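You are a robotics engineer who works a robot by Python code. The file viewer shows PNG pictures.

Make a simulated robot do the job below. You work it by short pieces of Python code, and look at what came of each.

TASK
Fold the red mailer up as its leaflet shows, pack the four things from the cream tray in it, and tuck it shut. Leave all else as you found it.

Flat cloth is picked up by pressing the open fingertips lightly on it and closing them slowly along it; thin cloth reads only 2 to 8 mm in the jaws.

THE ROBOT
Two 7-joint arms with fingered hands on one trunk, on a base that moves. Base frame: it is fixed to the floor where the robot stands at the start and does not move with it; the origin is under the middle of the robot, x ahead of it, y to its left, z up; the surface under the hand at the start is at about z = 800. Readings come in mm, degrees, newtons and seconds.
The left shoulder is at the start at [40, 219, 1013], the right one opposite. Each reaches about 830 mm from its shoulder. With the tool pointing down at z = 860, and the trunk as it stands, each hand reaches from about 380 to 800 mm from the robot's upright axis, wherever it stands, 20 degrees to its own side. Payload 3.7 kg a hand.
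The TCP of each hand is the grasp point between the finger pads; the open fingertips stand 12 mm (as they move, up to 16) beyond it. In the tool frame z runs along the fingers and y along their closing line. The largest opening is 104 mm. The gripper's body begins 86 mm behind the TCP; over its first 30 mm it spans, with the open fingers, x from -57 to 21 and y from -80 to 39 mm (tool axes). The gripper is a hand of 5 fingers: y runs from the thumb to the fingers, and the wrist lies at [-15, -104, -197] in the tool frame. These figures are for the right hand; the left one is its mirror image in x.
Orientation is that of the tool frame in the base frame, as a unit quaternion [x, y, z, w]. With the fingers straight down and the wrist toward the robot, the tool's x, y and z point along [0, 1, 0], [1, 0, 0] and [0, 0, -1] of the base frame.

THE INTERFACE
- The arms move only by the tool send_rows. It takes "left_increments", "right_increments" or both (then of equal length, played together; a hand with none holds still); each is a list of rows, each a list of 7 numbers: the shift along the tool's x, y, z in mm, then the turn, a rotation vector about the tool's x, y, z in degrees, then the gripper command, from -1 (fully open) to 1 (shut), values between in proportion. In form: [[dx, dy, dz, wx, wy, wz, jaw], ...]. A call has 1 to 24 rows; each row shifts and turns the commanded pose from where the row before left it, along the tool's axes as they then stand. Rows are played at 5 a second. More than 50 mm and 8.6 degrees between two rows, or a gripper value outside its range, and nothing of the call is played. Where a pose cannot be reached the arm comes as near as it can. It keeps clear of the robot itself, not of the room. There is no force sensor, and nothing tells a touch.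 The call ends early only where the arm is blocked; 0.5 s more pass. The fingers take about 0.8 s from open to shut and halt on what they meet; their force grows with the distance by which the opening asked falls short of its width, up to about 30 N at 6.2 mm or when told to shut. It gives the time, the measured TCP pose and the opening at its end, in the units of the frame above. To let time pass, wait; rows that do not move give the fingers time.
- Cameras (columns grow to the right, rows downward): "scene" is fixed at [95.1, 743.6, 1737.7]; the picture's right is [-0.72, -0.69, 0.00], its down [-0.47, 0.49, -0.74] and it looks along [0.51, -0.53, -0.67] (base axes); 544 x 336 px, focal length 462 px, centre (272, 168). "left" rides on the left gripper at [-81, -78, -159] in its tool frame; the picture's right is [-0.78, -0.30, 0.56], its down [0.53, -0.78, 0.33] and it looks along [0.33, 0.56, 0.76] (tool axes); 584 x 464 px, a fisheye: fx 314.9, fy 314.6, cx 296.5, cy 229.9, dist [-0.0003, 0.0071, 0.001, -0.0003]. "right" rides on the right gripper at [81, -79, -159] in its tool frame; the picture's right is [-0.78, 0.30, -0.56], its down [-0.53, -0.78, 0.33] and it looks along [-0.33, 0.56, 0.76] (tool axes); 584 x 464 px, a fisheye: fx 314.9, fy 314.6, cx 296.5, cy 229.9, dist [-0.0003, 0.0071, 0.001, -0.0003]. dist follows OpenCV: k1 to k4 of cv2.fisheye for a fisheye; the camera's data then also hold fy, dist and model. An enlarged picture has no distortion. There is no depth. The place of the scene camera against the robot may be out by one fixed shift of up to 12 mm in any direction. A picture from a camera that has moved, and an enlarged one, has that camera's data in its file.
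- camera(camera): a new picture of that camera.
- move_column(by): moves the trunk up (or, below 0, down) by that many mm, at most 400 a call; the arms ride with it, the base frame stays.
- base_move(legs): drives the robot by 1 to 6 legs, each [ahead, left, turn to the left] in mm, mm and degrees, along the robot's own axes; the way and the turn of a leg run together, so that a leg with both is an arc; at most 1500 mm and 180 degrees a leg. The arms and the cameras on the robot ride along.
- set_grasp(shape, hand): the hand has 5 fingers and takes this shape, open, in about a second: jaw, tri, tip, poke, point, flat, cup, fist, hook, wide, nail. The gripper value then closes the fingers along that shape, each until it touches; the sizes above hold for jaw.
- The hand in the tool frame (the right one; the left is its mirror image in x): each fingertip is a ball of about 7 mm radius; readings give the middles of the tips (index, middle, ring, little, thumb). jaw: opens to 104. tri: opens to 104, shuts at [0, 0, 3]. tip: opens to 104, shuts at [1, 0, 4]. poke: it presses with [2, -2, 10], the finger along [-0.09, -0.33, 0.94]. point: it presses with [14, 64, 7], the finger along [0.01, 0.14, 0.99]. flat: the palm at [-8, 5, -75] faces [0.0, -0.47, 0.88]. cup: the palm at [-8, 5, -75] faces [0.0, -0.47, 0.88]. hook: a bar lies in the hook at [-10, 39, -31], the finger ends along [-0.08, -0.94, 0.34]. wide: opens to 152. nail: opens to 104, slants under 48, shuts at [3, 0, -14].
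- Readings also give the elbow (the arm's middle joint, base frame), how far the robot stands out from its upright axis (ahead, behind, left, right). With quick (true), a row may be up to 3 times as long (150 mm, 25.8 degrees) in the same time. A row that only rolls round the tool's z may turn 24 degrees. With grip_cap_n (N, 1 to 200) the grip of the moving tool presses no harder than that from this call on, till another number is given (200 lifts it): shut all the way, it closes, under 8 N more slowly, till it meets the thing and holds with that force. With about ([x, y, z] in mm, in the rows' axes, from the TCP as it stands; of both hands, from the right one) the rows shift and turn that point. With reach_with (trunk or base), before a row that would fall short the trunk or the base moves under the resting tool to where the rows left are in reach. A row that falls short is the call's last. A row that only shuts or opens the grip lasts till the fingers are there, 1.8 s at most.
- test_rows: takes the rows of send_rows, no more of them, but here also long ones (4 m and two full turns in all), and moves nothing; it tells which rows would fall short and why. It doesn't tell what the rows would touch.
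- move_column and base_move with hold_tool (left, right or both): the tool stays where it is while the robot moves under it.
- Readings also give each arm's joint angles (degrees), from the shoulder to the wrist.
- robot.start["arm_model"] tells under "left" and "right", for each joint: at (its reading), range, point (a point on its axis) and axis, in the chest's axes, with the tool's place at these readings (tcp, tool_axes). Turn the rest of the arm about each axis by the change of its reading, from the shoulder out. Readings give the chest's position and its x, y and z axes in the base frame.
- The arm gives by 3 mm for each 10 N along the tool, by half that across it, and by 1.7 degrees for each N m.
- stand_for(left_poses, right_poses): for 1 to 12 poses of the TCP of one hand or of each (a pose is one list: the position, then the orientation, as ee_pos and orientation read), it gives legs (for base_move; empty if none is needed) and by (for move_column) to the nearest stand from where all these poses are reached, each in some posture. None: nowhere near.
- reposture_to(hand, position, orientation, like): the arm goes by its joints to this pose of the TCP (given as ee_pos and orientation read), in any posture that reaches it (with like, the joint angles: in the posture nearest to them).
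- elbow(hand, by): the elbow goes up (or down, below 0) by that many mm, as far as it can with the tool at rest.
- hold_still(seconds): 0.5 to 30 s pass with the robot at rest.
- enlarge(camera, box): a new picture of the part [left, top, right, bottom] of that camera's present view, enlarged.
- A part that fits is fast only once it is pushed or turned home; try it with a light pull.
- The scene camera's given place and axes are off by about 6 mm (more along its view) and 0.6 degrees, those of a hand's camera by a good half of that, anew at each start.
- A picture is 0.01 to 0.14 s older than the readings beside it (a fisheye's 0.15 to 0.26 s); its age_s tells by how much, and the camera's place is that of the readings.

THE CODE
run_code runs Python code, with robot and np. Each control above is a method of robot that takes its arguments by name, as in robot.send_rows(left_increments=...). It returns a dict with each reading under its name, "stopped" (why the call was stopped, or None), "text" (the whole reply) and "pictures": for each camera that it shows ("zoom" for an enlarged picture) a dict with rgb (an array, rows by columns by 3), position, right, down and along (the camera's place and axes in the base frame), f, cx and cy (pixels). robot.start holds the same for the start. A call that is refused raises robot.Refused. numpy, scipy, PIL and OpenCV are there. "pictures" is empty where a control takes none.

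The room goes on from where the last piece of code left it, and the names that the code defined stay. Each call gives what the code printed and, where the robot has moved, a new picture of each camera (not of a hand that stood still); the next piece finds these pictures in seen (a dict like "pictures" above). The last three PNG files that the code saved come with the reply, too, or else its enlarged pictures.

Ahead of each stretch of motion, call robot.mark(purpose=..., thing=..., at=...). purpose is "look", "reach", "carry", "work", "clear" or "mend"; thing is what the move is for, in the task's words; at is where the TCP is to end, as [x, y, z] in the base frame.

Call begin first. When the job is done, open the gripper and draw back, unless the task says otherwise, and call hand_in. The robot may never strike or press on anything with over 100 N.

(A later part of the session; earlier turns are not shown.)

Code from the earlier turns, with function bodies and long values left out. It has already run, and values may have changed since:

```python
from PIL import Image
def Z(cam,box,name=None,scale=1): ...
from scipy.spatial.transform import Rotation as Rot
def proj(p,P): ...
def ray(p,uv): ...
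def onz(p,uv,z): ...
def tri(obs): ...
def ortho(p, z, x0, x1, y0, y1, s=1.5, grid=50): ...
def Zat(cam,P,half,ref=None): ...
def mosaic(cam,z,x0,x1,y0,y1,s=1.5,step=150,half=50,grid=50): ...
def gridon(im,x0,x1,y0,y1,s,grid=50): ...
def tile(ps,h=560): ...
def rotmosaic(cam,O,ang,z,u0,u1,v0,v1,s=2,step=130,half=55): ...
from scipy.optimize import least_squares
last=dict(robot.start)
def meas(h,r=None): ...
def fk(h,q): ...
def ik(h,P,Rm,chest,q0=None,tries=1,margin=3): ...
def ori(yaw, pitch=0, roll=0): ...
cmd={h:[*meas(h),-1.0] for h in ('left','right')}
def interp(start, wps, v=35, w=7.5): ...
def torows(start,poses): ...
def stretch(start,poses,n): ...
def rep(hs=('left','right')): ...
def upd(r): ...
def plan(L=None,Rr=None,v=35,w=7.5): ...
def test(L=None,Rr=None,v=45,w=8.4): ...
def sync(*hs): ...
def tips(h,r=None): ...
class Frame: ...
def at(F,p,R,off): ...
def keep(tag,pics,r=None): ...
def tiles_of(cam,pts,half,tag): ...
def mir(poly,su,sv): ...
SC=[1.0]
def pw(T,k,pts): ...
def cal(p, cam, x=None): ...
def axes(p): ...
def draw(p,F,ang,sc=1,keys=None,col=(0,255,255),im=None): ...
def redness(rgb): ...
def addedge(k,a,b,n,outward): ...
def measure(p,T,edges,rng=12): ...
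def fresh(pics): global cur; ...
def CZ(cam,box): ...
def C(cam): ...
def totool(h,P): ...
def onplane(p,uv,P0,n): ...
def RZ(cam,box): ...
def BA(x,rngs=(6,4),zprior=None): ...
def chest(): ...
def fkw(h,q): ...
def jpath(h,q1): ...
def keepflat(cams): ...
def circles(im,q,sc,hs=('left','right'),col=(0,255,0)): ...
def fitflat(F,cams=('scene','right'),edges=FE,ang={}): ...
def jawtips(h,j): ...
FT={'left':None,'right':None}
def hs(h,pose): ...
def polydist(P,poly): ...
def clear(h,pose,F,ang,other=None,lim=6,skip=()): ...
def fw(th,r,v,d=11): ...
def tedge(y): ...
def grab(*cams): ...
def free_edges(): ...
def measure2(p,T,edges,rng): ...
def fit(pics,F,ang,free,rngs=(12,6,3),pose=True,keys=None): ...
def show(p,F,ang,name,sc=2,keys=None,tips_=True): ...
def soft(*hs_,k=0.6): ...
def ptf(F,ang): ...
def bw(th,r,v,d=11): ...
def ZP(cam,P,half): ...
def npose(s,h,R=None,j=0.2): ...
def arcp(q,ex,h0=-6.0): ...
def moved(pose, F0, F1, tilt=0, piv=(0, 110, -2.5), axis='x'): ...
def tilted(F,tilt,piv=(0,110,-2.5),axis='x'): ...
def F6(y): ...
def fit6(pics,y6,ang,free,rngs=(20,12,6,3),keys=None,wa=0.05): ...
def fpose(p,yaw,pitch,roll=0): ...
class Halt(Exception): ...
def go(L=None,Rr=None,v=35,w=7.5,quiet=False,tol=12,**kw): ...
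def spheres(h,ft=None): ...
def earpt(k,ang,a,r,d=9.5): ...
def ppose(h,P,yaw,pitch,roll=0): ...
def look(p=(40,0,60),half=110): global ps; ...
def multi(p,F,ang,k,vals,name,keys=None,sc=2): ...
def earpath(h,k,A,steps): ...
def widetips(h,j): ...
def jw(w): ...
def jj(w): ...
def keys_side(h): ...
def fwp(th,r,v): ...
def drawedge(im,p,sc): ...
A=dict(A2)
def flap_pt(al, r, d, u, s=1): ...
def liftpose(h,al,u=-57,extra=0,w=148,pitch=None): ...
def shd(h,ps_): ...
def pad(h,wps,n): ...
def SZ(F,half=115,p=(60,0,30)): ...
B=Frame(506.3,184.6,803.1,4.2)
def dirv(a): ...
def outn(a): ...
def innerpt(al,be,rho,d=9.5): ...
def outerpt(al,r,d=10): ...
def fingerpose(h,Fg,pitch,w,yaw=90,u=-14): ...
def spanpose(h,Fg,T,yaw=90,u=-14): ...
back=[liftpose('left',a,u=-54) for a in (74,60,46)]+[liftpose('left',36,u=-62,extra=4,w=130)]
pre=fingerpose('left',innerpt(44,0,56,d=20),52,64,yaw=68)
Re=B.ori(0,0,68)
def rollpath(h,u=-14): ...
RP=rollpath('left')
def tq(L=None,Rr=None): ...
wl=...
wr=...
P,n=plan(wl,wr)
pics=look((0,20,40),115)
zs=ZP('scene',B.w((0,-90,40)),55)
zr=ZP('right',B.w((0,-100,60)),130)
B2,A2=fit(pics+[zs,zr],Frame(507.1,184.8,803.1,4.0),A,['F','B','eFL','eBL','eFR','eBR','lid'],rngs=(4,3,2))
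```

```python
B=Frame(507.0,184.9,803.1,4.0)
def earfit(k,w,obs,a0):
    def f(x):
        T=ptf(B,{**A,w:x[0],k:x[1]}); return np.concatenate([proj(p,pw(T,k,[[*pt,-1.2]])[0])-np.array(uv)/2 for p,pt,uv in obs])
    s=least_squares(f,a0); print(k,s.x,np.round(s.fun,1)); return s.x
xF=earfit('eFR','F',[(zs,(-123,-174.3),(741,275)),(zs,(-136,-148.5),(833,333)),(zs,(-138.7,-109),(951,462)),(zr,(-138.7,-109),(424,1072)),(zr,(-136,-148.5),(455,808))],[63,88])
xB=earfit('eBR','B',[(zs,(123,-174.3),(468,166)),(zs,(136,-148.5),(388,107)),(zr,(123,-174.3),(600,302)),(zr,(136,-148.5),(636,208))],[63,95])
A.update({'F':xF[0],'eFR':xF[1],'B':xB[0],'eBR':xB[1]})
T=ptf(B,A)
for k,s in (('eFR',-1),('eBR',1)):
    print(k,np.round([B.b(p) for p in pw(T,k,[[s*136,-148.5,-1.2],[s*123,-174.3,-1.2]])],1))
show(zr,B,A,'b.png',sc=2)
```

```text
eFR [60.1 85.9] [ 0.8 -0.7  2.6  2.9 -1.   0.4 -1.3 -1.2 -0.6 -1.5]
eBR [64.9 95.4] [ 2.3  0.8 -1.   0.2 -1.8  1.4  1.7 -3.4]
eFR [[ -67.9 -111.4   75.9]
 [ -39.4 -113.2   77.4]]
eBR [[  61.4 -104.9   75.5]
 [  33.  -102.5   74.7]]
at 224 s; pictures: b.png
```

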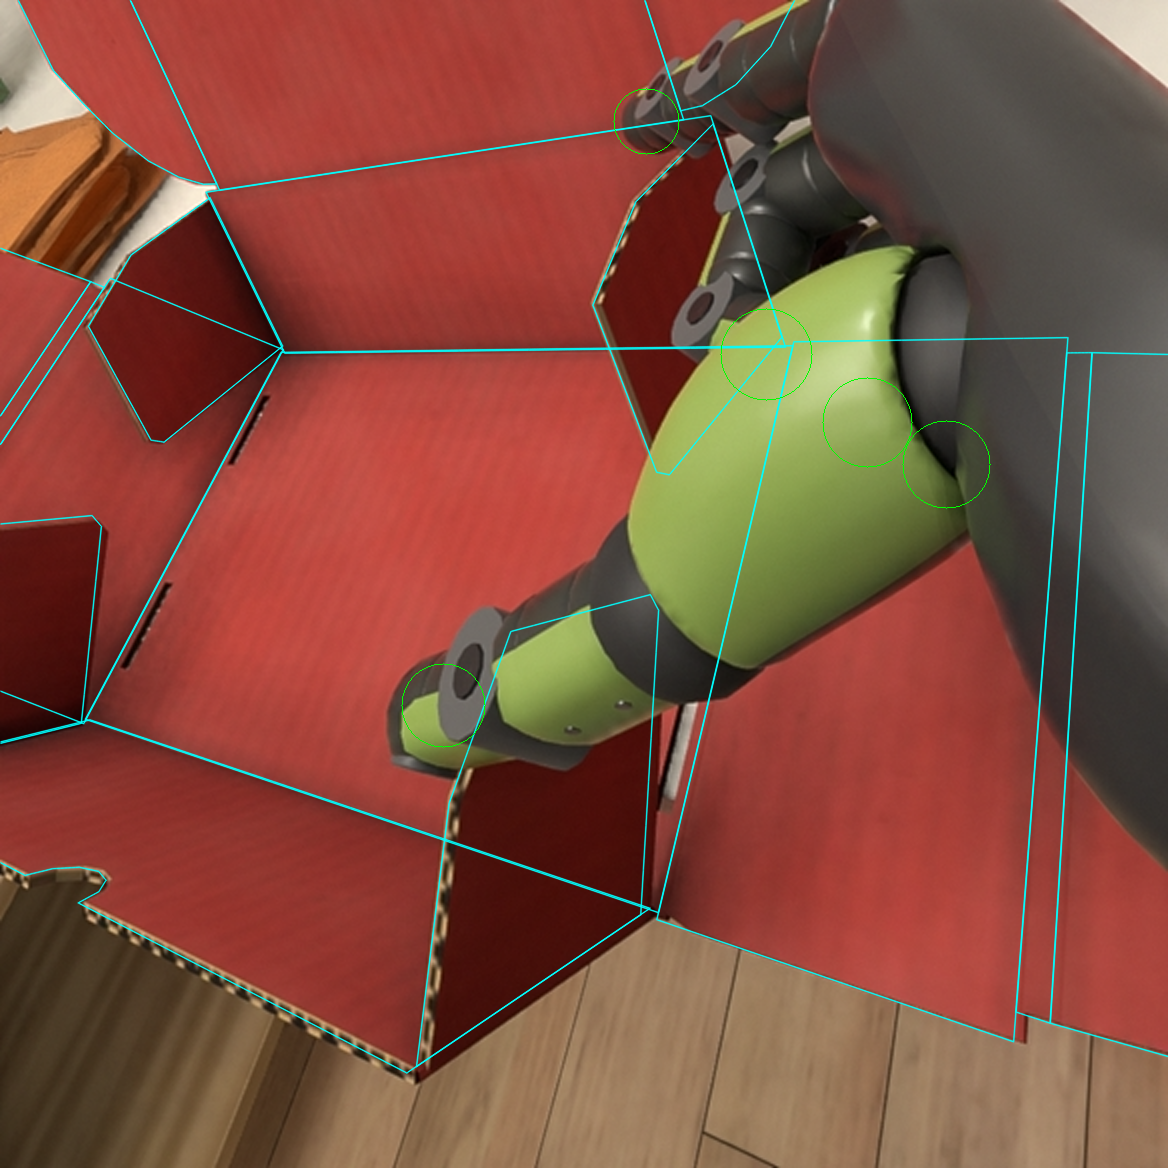

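```python
TIPO=np.array(last['right_fingertips']); TIPS=TIPO.copy(); TIPS[0]=[1,7,4]; TIPS[4]=[1,-7.5,3.5]; TIPO[0,1]=59; TIPO[4,1]=-59
def tiptips(j): t=(j+1)/2; return TIPO*(1-t)+TIPS*t
FT['right']=tiptips
def earQ(k,w,th,ea,fr,r=7.5):
    s=-1 if w=='F' else 1; T=ptf(B,{**A,w:th,k:ea})
    a=np.array([136,-148.5]); b=np.array([123,-174.3]); p=a+(b-a)*fr+r/SC[0]*np.array([0.893,-0.45])
    return B.b(pw(T,k,[[s*p[0],p[1],-1.2]])[0])
def earpose(t,dh,thE=88):
    thF=A['F']+(thE-A['F'])*t; thB=A['B']+(thE-A['B'])*t
    QT=earQ('eFR','F',thF,A['eFR']+4*t,0.62-0.13*t); QI=earQ('eBR','B',thB,A['eBR']-3*t,0.62-0.11*t)
    d=QI-QT; yaw=min(np.degrees(np.arctan2(d[1],d[0])),5); R=B.ori(yaw,0,72)
    sp=np.hypot(d[0],d[2])+1-4.7*t; j=2*(118-sp)/103.5-1
    mid=(QI+QT)/2+[-1.5+0.65*t,0,dh]
    return (at(B,mid,R,np.array([0.7,0,2.5-6.5])),R,j),QT,QI
for t in (0,.25,.5,.75,1):
    ps_,QT,QI=earpose(t,0); print(t,np.round(QT,1),np.round(QI,1),np.round(B.b(ps_[0]),1),round(ps_[2],2),clear('right',ps_,B,{**A,'F':A['F']+(88-A['F'])*t,'B':A['B']+(88-A['B'])*t},lim=8))
soft('right',k=0.7)
e0=earpose(0,7)[0]
EP=[earpose(0,0)[0]+(1,)]+[earpose(t,dh)[0]+(1,) for t,dh in ((0.08,-1.5),(0.25,-2),(0.45,-2.5),(0.65,-3),(0.85,-3.5),(1,-4.5))]
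print(tq(Rr=[e0]+EP))
robot.mark(purpose='reach',thing='red mailer right ears',at=[float(x) for x in e0[0]])
go(Rr=[e0+(2,)])
print(last['right_fingertips'],tiptips(e0[2])[[0,4]]); print(np.round([B.b(t) for t in tips('right')],1))
grab('scene','right'); zs=ZP('scene',B.w((0,-100,60)),55); show(zs,B,A,'a.png',sc=2,keys=['eFR','eBR'])
```

```text
0 [ -50.7 -112.8   84.3] [  43.6 -103.1   82.5] [  -5.3 -104.4   81.5] -0.56 eFR/thumb40:-2 eBR/index0:1
0.25 [ -41.4 -111.7   81.6] [  36.1 -103.9   79.7] [  -4.3 -104.2   78.7] -0.21 eFR/thumb41:-2 eBR/index0:1
0.5 [ -32.5 -110.7   77.8] [  28.9 -104.7   76.1] [  -3.2 -104.1   75.1] 0.12 eFR/thumb41:-2 eBR/index1:1
0.75 [ -24.1 -109.7   73.1] [  22.2 -105.5   72. ] [  -2.3 -104.    70.6] 0.44 eFR/thumb41:-2 eBR/index1:0
1 [ -16.3 -108.7   67.5] [  15.8 -106.3   67.2] [  -1.4 -103.9   65.5] 0.73 eFR/thumb41:-2 eBR/index1:-0
('every row is in reach', 8)
right tcp [508.5  81.  892.3] err [-0.5  0.6  0.7] rot [ 0.2 -0.1  0.2] w 80.6 q [ 48  58 -71 104 139 -11   2] elb [ 237 -332 1004]
[[-0.1, 40.6, 4.7], [-8.4, -3.4, -48.4], [-25.2, -6.9, -56.0], [-35.3, -8.6, -62.3], [0.3, -42.0, 4.1]] [[  0.8  47.6   3.1]
 [  0.5 -47.7   1.2]]
[[  34.3  -95.6   87.8]
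 [  -4.7 -152.5   96. ]
 [  -7.1 -165.1   82.3]
 [  -7.9 -174.3   74.6]
 [ -47.9 -103.6   88.1]]
at 227 s; pictures: scene, right, a.png
```

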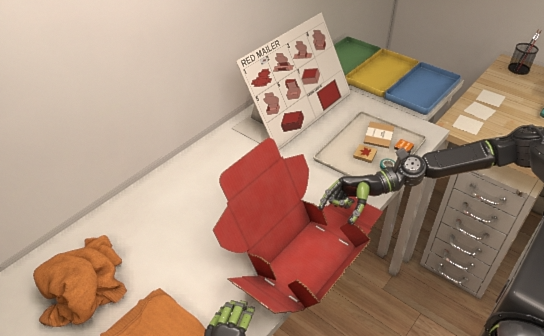

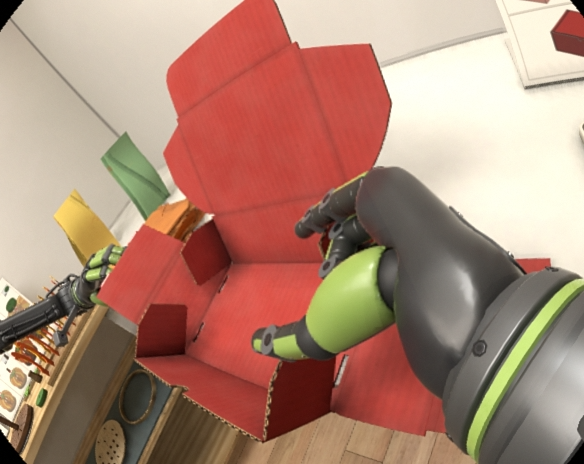

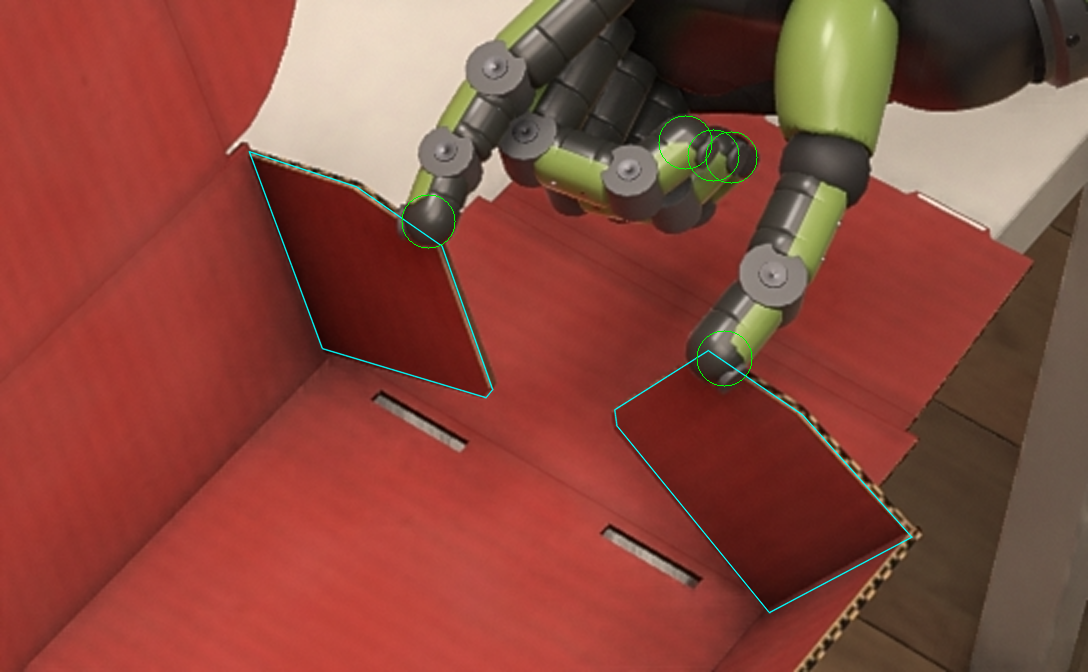

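```python
def nowtips(h):
    r=robot.test_rows(**{h+'_increments':[[0,0,0,0,0,0,float(cmd[h][2])]]})
    l=[x for x in r['text'].split('\n') if 'fingertips' in x][0]
    return np.array(eval(l[l.index('[['):]))
t=nowtips('right'); print(np.round([B.b(x) for x in t],1), np.linalg.norm(t[0]-t[4])); print(cmd['right'][2])
zr=ZP('right',B.w((0,-100,80)),130); show(zr,B,A,'b.png',sc=2,keys=['eFR','eBR'])
```

```text
[[  35.3  -97.6   87.9]
 [  -5.8 -154.9   95.9]
 [  -7.7 -166.8   82.9]
 [  -8.3 -176.7   73.9]
 [ -48.5 -105.8   87.9]] 84.17244204607586
-0.5609116143448521
at 227 s; pictures: scene, b.png
```

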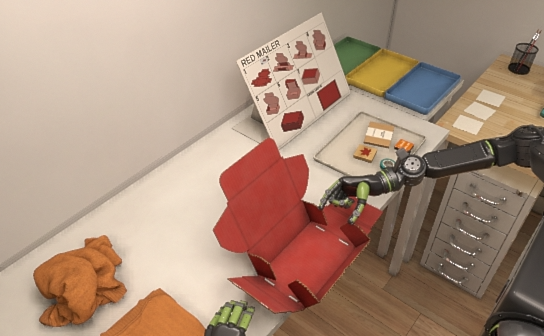

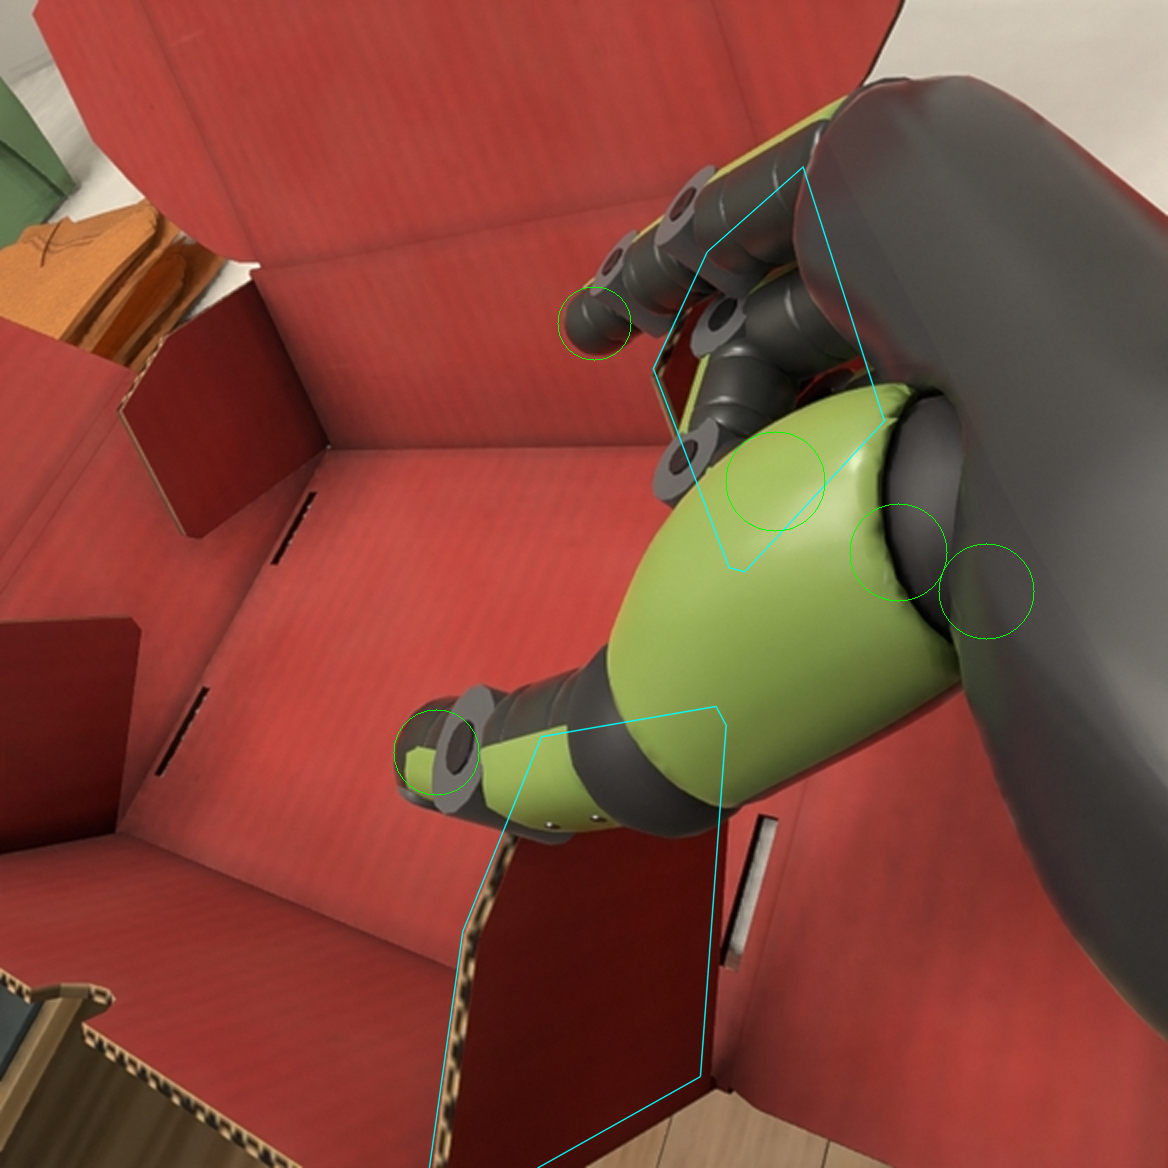

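```python
SJ=[(14.5,1.0),(83.5,-0.561),(116.6,-1)]
def earpose(t,dh,thE=88):
    thF=A['F']+(thE-A['F'])*t; thB=A['B']+(thE-A['B'])*t
    QT=earQ('eFR','F',thF,A['eFR']+4*t,0.75-0.13*t); QI=earQ('eBR','B',thB,A['eBR']-3*t,0.75-0.11*t)
    d=QI-QT; yaw=min(np.degrees(np.arctan2(d[1],d[0])),5); R=B.ori(yaw,0,72)
    sp=np.hypot(d[0],d[2])-3.2-1.8*t; j=float(np.interp(sp,[a for a,b in SJ],[b for a,b in SJ]))
    mid=(QI+QT)/2+[0,0,dh]
    return (at(B,mid,R,np.array([0.2,-0.7,4.3-6.5])),R,j),sp
for t in (0,.2,.5,1): ps_,sp=earpose(t,0); print(t,np.round(B.b(ps_[0]),1),round(ps_[2],2),round(sp,1))
e=earpose(0,-1)[0]; e=(e[0],e[1],cmd['right'][2],1)
e2=earpose(0.2,-2.5)[0]
robot.mark(purpose='work',thing='red mailer right ears (hold the long walls upright)',at=[float(x) for x in earpose(1,-4.5)[0][0]])
go(Rr=[e,e2+(2,)])
t=np.array(last['right_fingertips']); print(t[[0,4]],np.linalg.norm(t[0]-t[4]),earpose(0.2,0)[1]); print(np.round([B.b(x) for x in tips('right')[[0,4]]],1))
grab('scene','right'); zs=ZP('scene',B.w((0,-60,50)),70)
An={**A,'F':A['F']+(88-A['F'])*.2,'B':A['B']+(88-A['B'])*.2}
show(zs,B,An,'a.png',sc=2,keys=['eFR','eBR','F','floor'])
```

```text
0 [  -3.  -105.8   82.6] -0.56 83.7
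0.2 [  -2.3 -105.7   80.1] -0.25 69.9
0.5 [  -1.2 -105.6   75.3] 0.19 50.1
1 [   0.3 -105.3   64.9] 0.87 20.4
right tcp [511.5  77.  880.3] err [-0.6 -2.3 -0.4] rot [ 0.2 -0.1  0.3] w 38.1 q [ 45  57 -68 102 139 -13   0] elb [ 231 -329  994]
[[  1.5  16.6   1.5]
 [  2.  -19.7   1.4]] 36.30358109057562 69.86895523657613
[[  13.3 -104.6   78.2]
 [ -22.8 -107.8   78.6]]
at 228 s; pictures: scene, right, a.png
```

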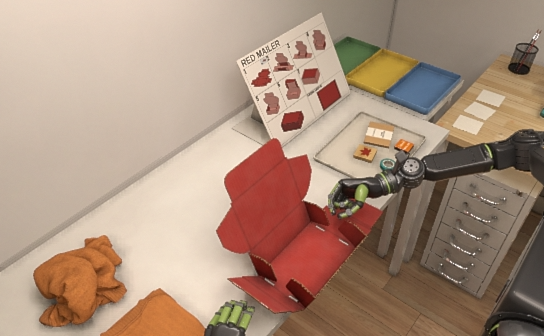

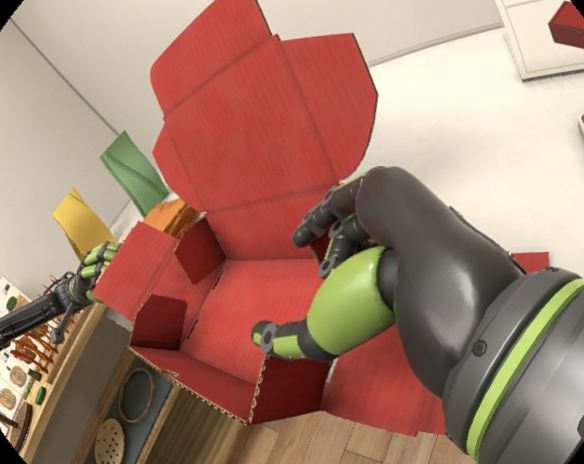

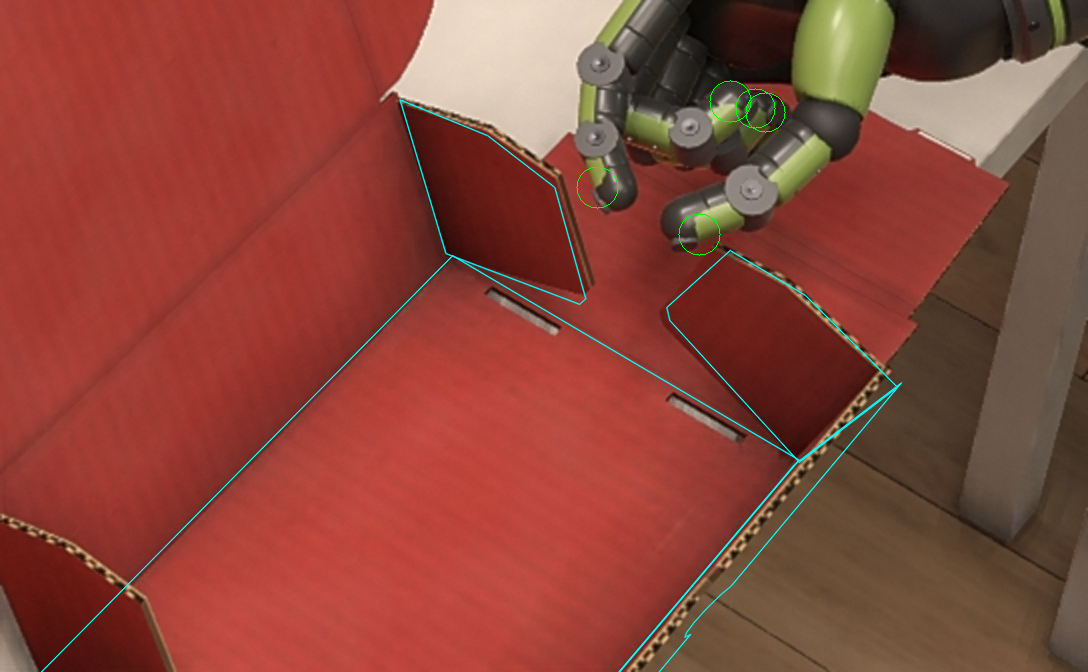

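```python
t=nowtips('right'); print(np.round([B.b(x) for x in t],1), np.linalg.norm(t[0]-t[4]), cmd['right'][2])
print(last['right_fingertips'],last['right_grip_width'],last['right_shape'])
pics=look((0,0,40),100)
zs=ZP('scene',B.w((0,-90,50)),55); zr=ZP('right',B.w((0,-100,60)),130)
Image.fromarray(zs['rgb']).resize((1088,672),Image.BICUBIC).save('a.png'); Image.fromarray(zr['rgb']).resize((1168,1168),Image.BICUBIC).save('b.png')
```

```text
[[  35.1  -99.6   76.9]
 [  -2.8 -155.1   83.9]
 [  -4.7 -167.    72.9]
 [  -5.4 -178.    62.9]
 [ -45.6 -108.    78.9]] 81.24038404635961 -0.25262230614920766
[[1.5, 16.6, 1.5], [-9.1, -3.3, -49.7], [-24.5, -7.4, -58.1], [-36.0, -7.7, -63.6], [2.0, -19.7, 1.4]] 38.1 tip
at 229 s; pictures: scene, right, a.png, b.png
```

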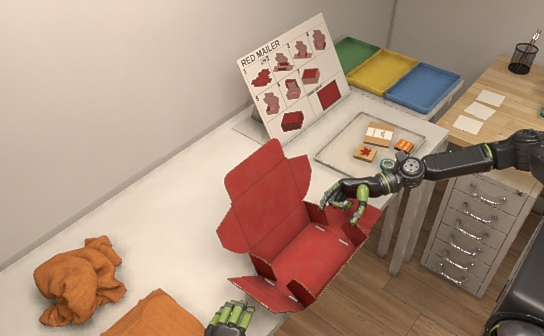

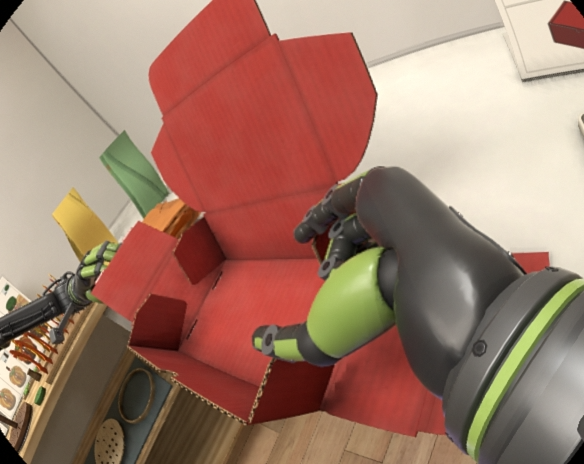

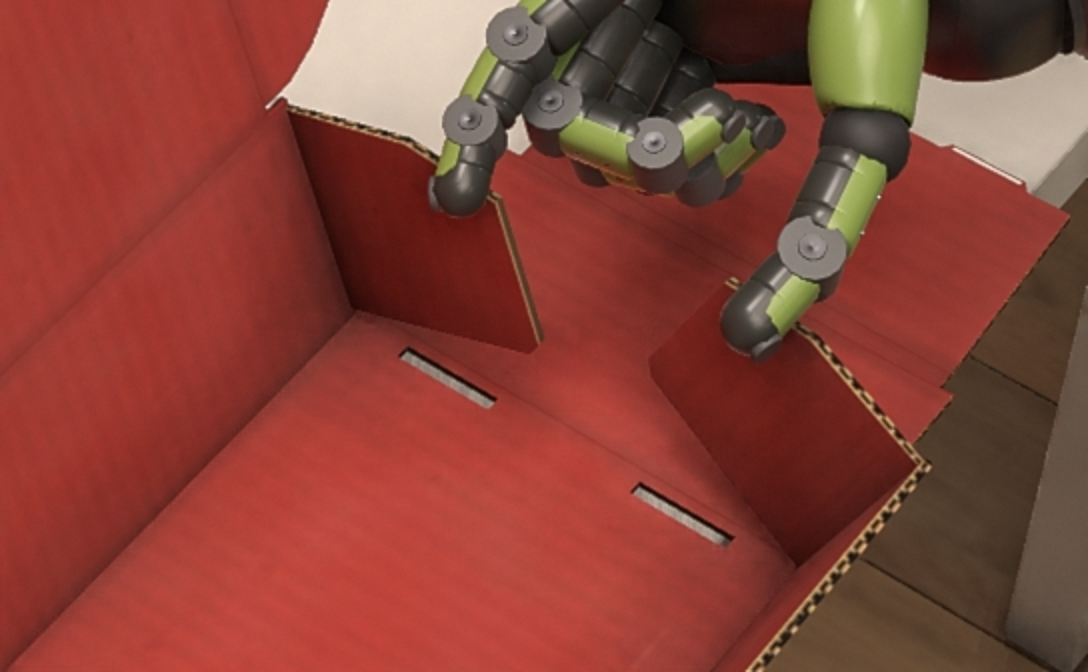

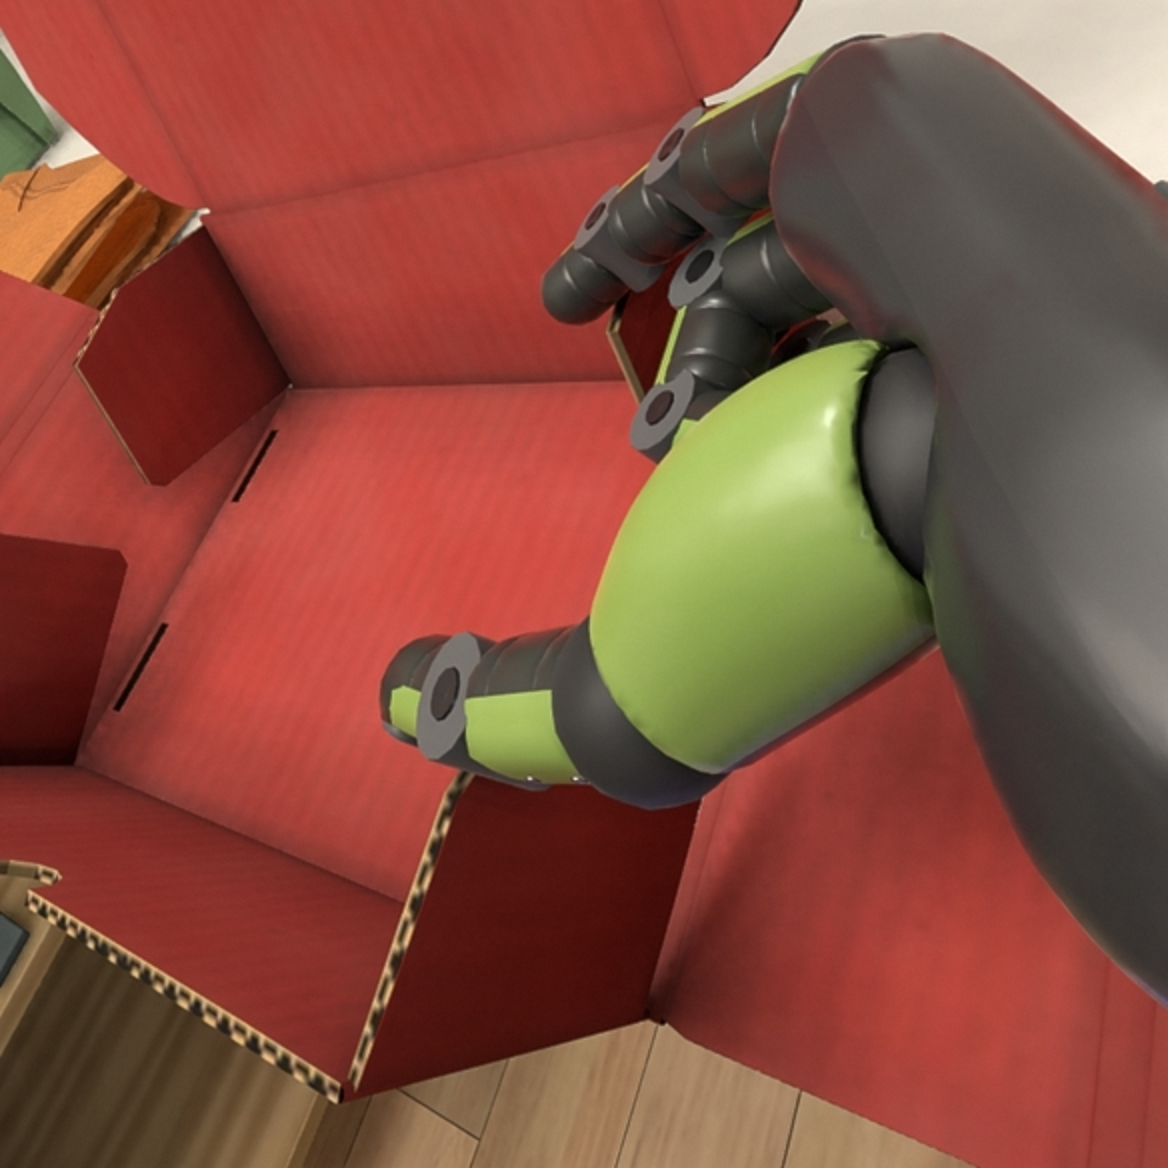

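```python
import time
for i in range(4):
    t=nowtips('right'); print(np.round([B.b(x) for x in t[[0,4]]],1).tolist(), round(np.linalg.norm(t[0]-t[4]),1)); time.sleep(0.35)
grab('scene','right'); zs=ZP('scene',B.w((0,-90,50)),55); zr=ZP('right',B.w((0,-100,60)),130)
B2,A2=fit([pics[0],pics[1],zs],B,{**A,'F':65,'B':67},['F','B','lid'],rngs=(8,5,3))
show(zs,B2,A2,'a.png',sc=2); show(zr,B2,A2,'b.png',sc=2)
```

```text
[[35.1, -99.6, 76.9], [-45.6, -108.0, 78.9]] 81.2
[[35.1, -99.6, 76.9], [-45.6, -108.0, 78.9]] 81.2
[[35.1, -99.6, 76.9], [-45.6, -108.0, 78.9]] 81.2
[[35.1, -99.6, 76.9], [-45.6, -108.0, 78.9]] 81.2
pose [506.2 185.1   4.1] {'F': (65.6, 4), 'B': (68.2, 1), 'lid': (-1.1, 0)} n 134 med 0.4
at 229 s; pictures: scene, a.png, b.png
```

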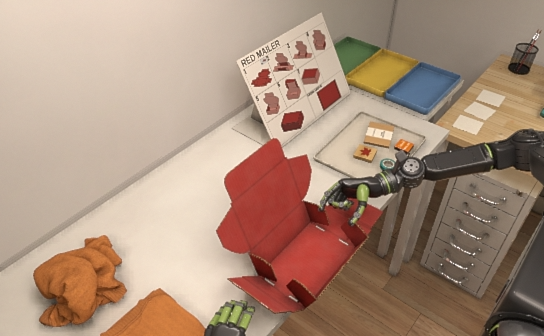

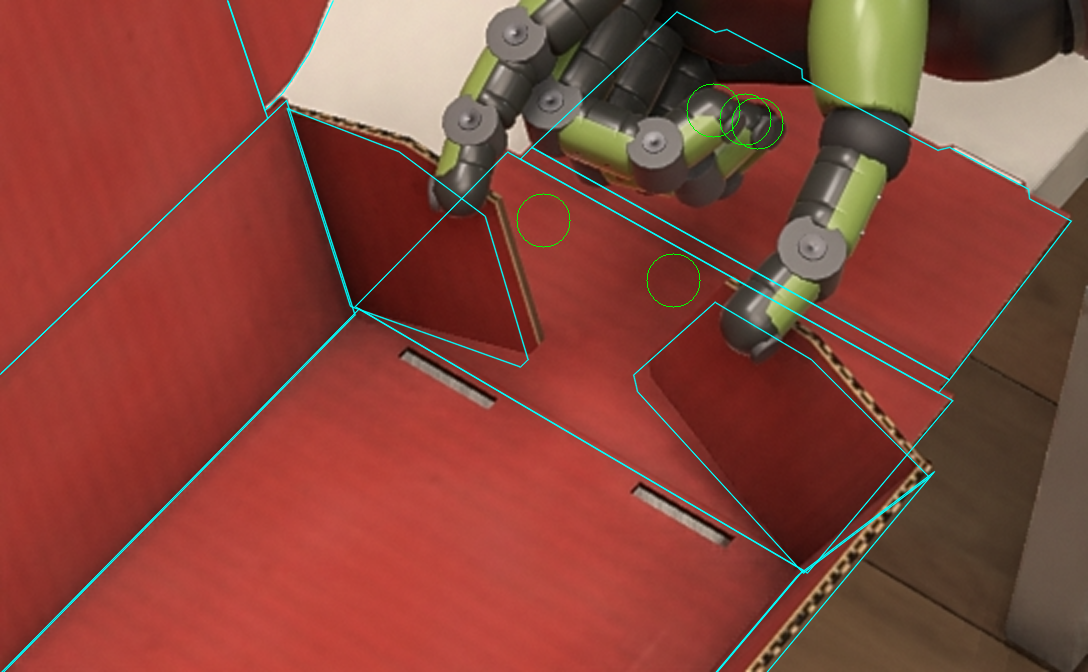

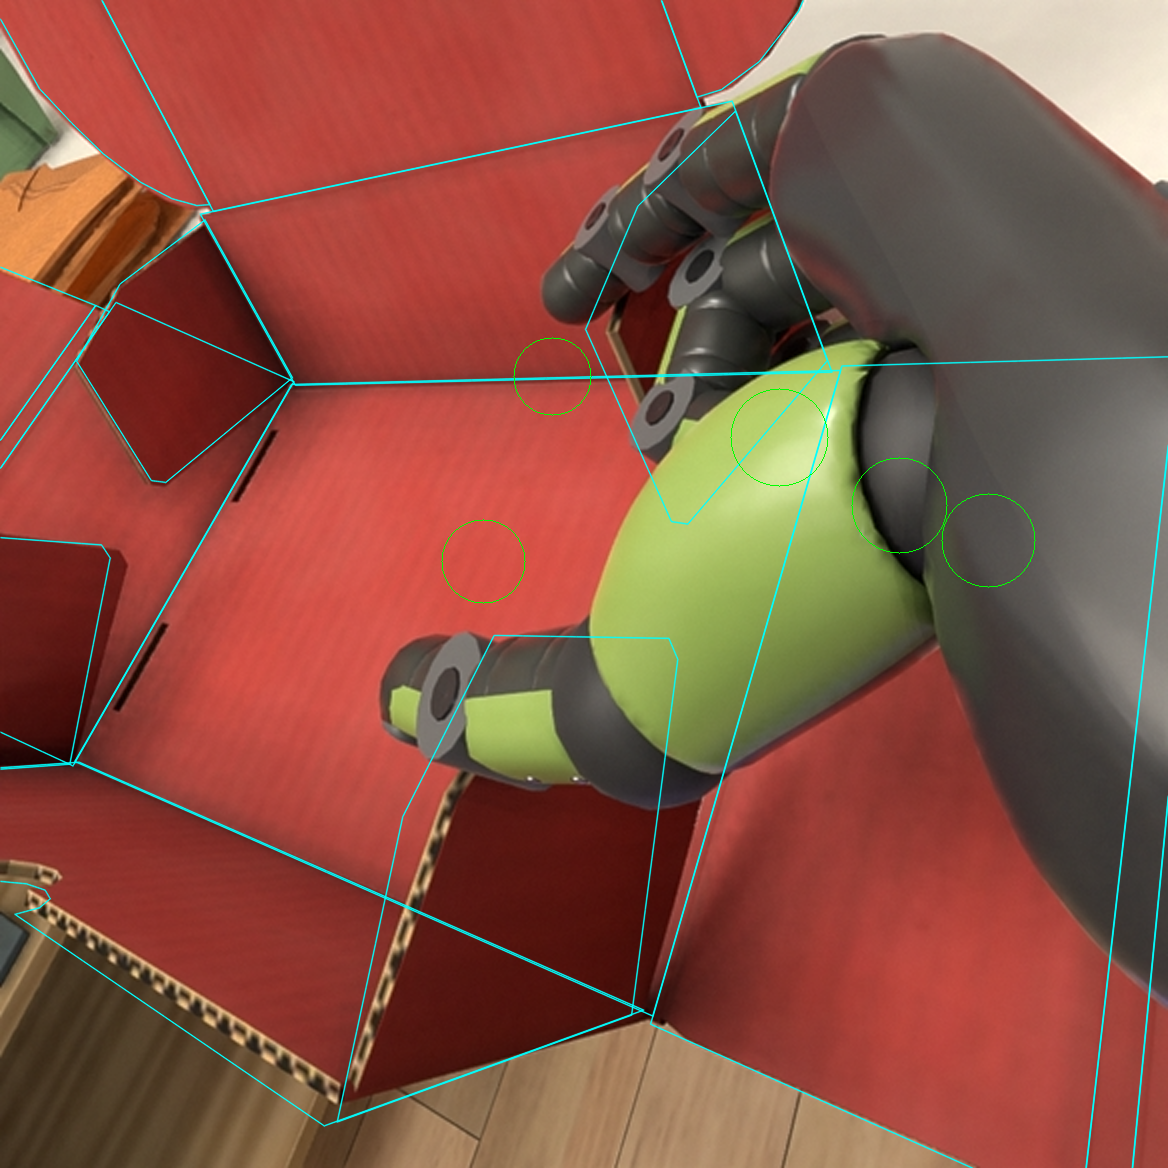

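```python
B=Frame(506.6,185.0,803.1,4.05)
p,R,j=cmd['right']
go(Rr=[(p+[0,0,-3],R,j,1)],grip_cap_n=5)
t=np.array(last['right_fingertips']); print(t[[0,4]],np.linalg.norm(t[0]-t[4])); print(np.round([B.b(x) for x in tips('right')[[0,4]]],1))
t=nowtips('right'); print(np.round([B.b(x) for x in t[[0,4]]],1).tolist(), round(np.linalg.norm(t[0]-t[4]),1))
```

```text
right tcp [511.6  77.1 879.9] err [-0.5 -2.2  2.2] rot [ 0.2 -0.1  0.2] w 67.8 q [ 44  56 -68 102 139 -13   0] elb [ 232 -329  988]
[[ -0.6  39.6   4. ]
 [  0.9 -41.9   3.4]] 81.51601069728572
[[  36.5 -100.8   75.1]
 [ -44.7 -108.2   76.5]]
[[35.4, -99.8, 73.9], [-45.3, -107.1, 75.9]] 81.1
at 230 s; pictures: scene
```

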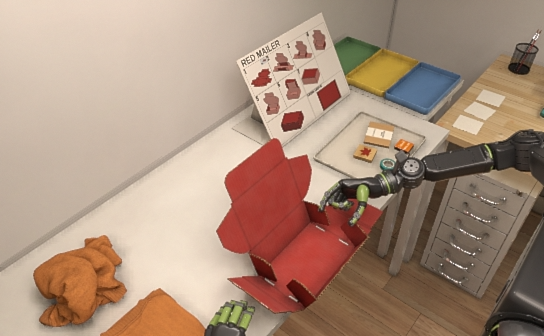

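```python
def QQ(t):
    thF=66+22*t; thB=68.5+19.5*t
    return earQ('eFR','F',thF,82+6*t,0.44-0.11*t),earQ('eBR','B',thB,89,0.7-0.09*t)
E0=[cmd['right'][0].copy(),cmd['right'][1]]
def earp(t,dh=0):
    T0,I0=QQ(0); T1,I1=QQ(t); d0=I0-T0; d1=I1-T1
    dm=(T1+I1-T0-I0)/2; dm[1]=0
    a=np.degrees(np.arctan2(d1[2],d1[0])-np.arctan2(d0[2],d0[0]))*0.8
    R=B.R*Rot.from_euler('y',-a,degrees=True)*B.R.inv()*E0[1]
    w=65+np.hypot(d1[0],d1[2])-np.hypot(d0[0],d0[2])-2*t
    return (E0[0]+B.R.apply(dm+[0,0,dh]),R,jj(w),1),w,a
for t in np.linspace(0,1,7): e,w,a=earp(t); print(round(t,2),np.round(B.b(e[0]),1),round(w,1),round(a,1),[np.round(q,1) for q in QQ(t)])
go(Rr=[earp(t)[0] for t in (0.075,0.15,0.225,0.3)],grip_cap_n=5)
t=np.array(last['right_fingertips']); print(t[[0,4]],np.linalg.norm(t[0]-t[4]),earp(0.3)[1]+16)
grab('scene','right'); zs=ZP('scene',B.w((0,-60,50)),70)
show(zs,B,{**A,'F':66+22*.3,'B':68.5+19.5*.3,'eFR':84,'eBR':89},'a.png',sc=2,keys=['eFR','eBR','F','floor'])
```

```text
0.0 [  -2.  -105.8   74.6] 65.0 0.0 [array([ -47.5, -116.1,   82. ]), array([  36. , -109.6,   80.6])]
0.17 [  -1.6 -105.8   72.9] 55.7 -0.4 [array([ -42.7, -115.1,   80.6]), array([  31.9, -109.6,   78.7])]
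0.33 [  -1.2 -105.8   71. ] 46.7 -0.9 [array([ -38. , -114.1,   78.9]), array([  27.9, -109.6,   76.5])]
0.5 [  -0.9 -105.8   68.8] 37.9 -1.4 [array([ -33.4, -113.1,   76.9]), array([  24. , -109.6,   74.2])]
0.67 [  -0.5 -105.8   66.4] 29.4 -2.0 [array([ -28.9, -112.2,   74.7]), array([  20.3, -109.6,   71.7])]
0.83 [  -0.2 -105.8   63.8] 21.2 -2.8 [array([ -24.6, -111.3,   72.2]), array([  16.7, -109.6,   68.9])]
1.0 [   0.2 -105.8   61. ] 13.3 -3.7 [array([ -20.5, -110.4,   69.4]), array([  13.2, -109.6,   66.1])]
right tcp [511.5  76.6 880.6] err [-1.3 -2.7  6.1] rot [ 0.3 -0.1  0. ] w 63.2 q [ 45  56 -68 102 139 -13   1] elb [ 231 -327  993]
[[  0.1  40.2   4.4]
 [ -0.3 -39.2   2.7]] 79.41920422668564 64.48573341995078
at 231 s; pictures: scene, right, a.png
```

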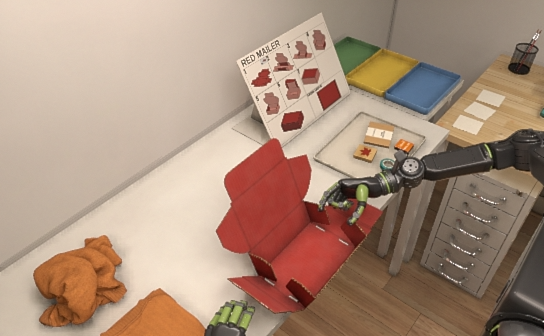

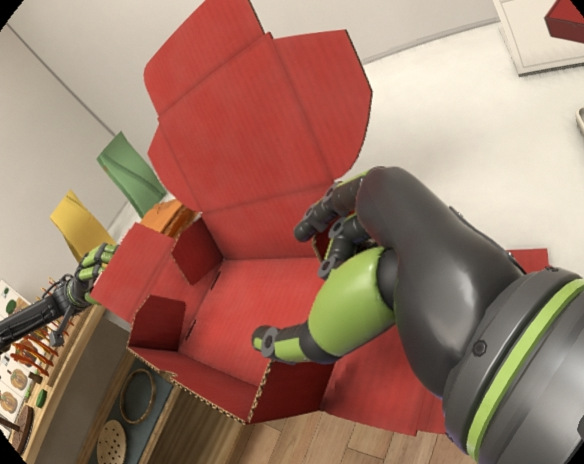

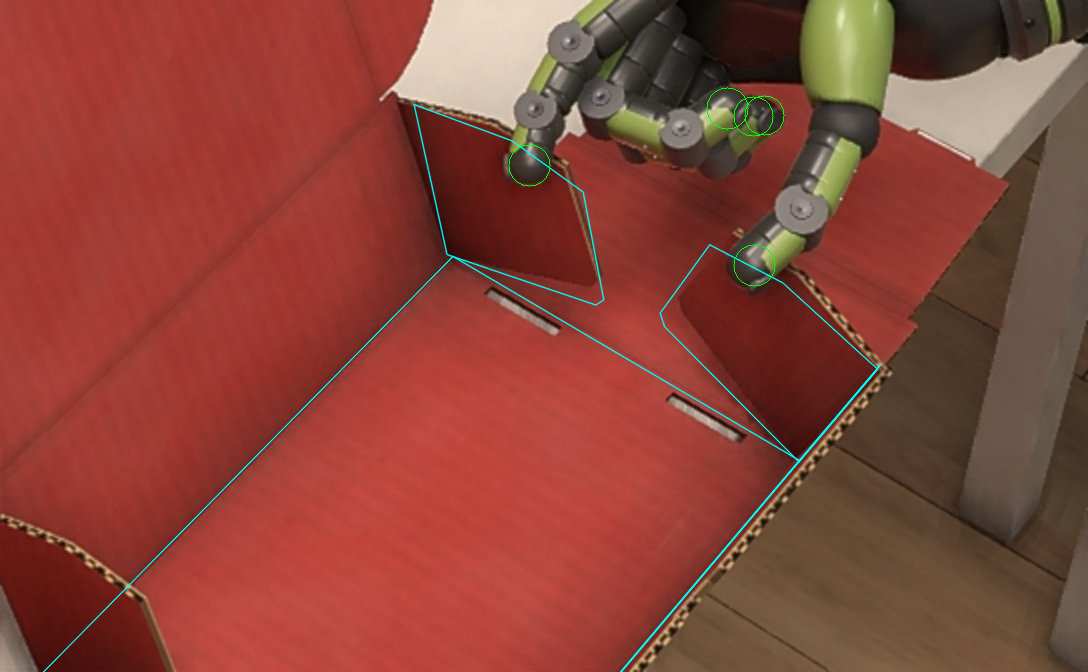

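```python
A.update({'F':65,'B':67.5,'eFL':90,'eBL':92,'eFR':84,'eBR':91})
Rl=B.ori(-90,3,18)
wl=[fingerpose('left',np.array([236,112.]),42,50,yaw=74,u=-24),(B.w((-35,228,148)),B.ori(-82,24,6),jw(40)),(B.w((-55,150,132)),B.ori(-90,8,14),jw(34)),(B.w((-56,109,98)),Rl,jw(32))]
Rh=B.ori(3,0,72)
wr=[(B.w((-2,-106,92)),cmd['right'][1],cmd['right'][2],1),(B.w((10,-106,100)),Rh,cmd['right'][2],1),(B.w((22,-106,98)),Rh,jj(16),3)]
n=len(interp(cmd['left'],wl)); wr=pad('right',wr,n)
P,n=plan(wl,wr)
for a,b in zip(P['left'],P['right']): print(np.round(B.b(a[0])),round(shd('left',a)),clear('left',a,B,A,b,lim=8),'|',clear('right',b,B,A))
print(tq(L=wl,Rr=wr))
```

```text
[-22. 255.  71.] 493  | 
[-25. 263.  93.] 490  | 
[-29. 251. 111.] 469  | 
[-32. 240. 130.] 451  | 
[-35. 228. 148.] 436  | 
[-42. 202. 143.] 412  | 
[-48. 176. 137.] 390  | 
[-55. 150. 132.] 371  | 
[-55. 130. 115.] 359  | 
[-56. 109.  98.] 350  | 
('every row is in reach', 10)
at 231 s; pictures: scene
```

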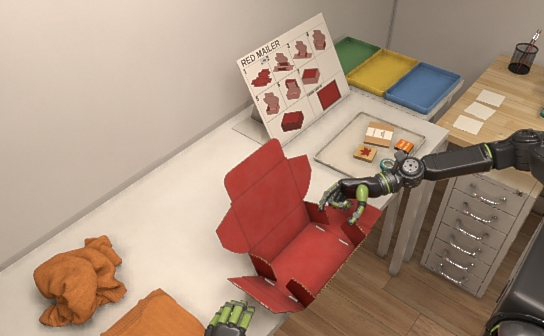

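```python
robot.mark(purpose='mend',thing='red mailer front-left ear (draw the front wall upright)',at=[float(x) for x in wl[-1][0]])
go(L=wl,Rr=wr,grip_cap_n=20)
print(last['right_fingertips'])
pics=look((0,0,40),100)
B2,A2=fit(pics[:2],B,A,['B','oL','lid'],rngs=(6,3))
zs=ZP('scene',B.w((0,-90,50)),55); zr=ZP('right',B.w((0,-100,60)),130); zl=ZP('left',B.w((-40,105,60)),130)
show(zs,B,A,'a.png',sc=2); show(zl,B,A,'b.png',sc=2);  show(zr,B,A,'c.png',sc=2)
```

```text
left tcp [441.9 289.5 897. ] err [-1.1 -0.3 -4.1] rot [-0.3  0.1 -0.1] w 33.0 q [  92   60 -101  118  -82   39  138] elb [ 203  627 1127]
right tcp [535.8  78.9 901.3] err [-0.2 -1.9  0.2] rot [0.  0.1 0. ] w 15.8 q [ 52  56 -73 101 137 -11   7] elb [ 250 -328 1011]
[[0.7, 14.3, 4.5], [-9.0, -3.4, -46.7], [-25.0, -7.2, -55.1], [-37.6, -8.3, -61.8], [0.1, -16.0, 2.6]]
pose [505.4 185.    4.3] {'B': (67.3, 2), 'oL': (49.0, 6), 'lid': (-0.2, 0)} n 115 med 0.31
at 234 s; pictures: scene, right, left, a.png, b.png, c.png
```

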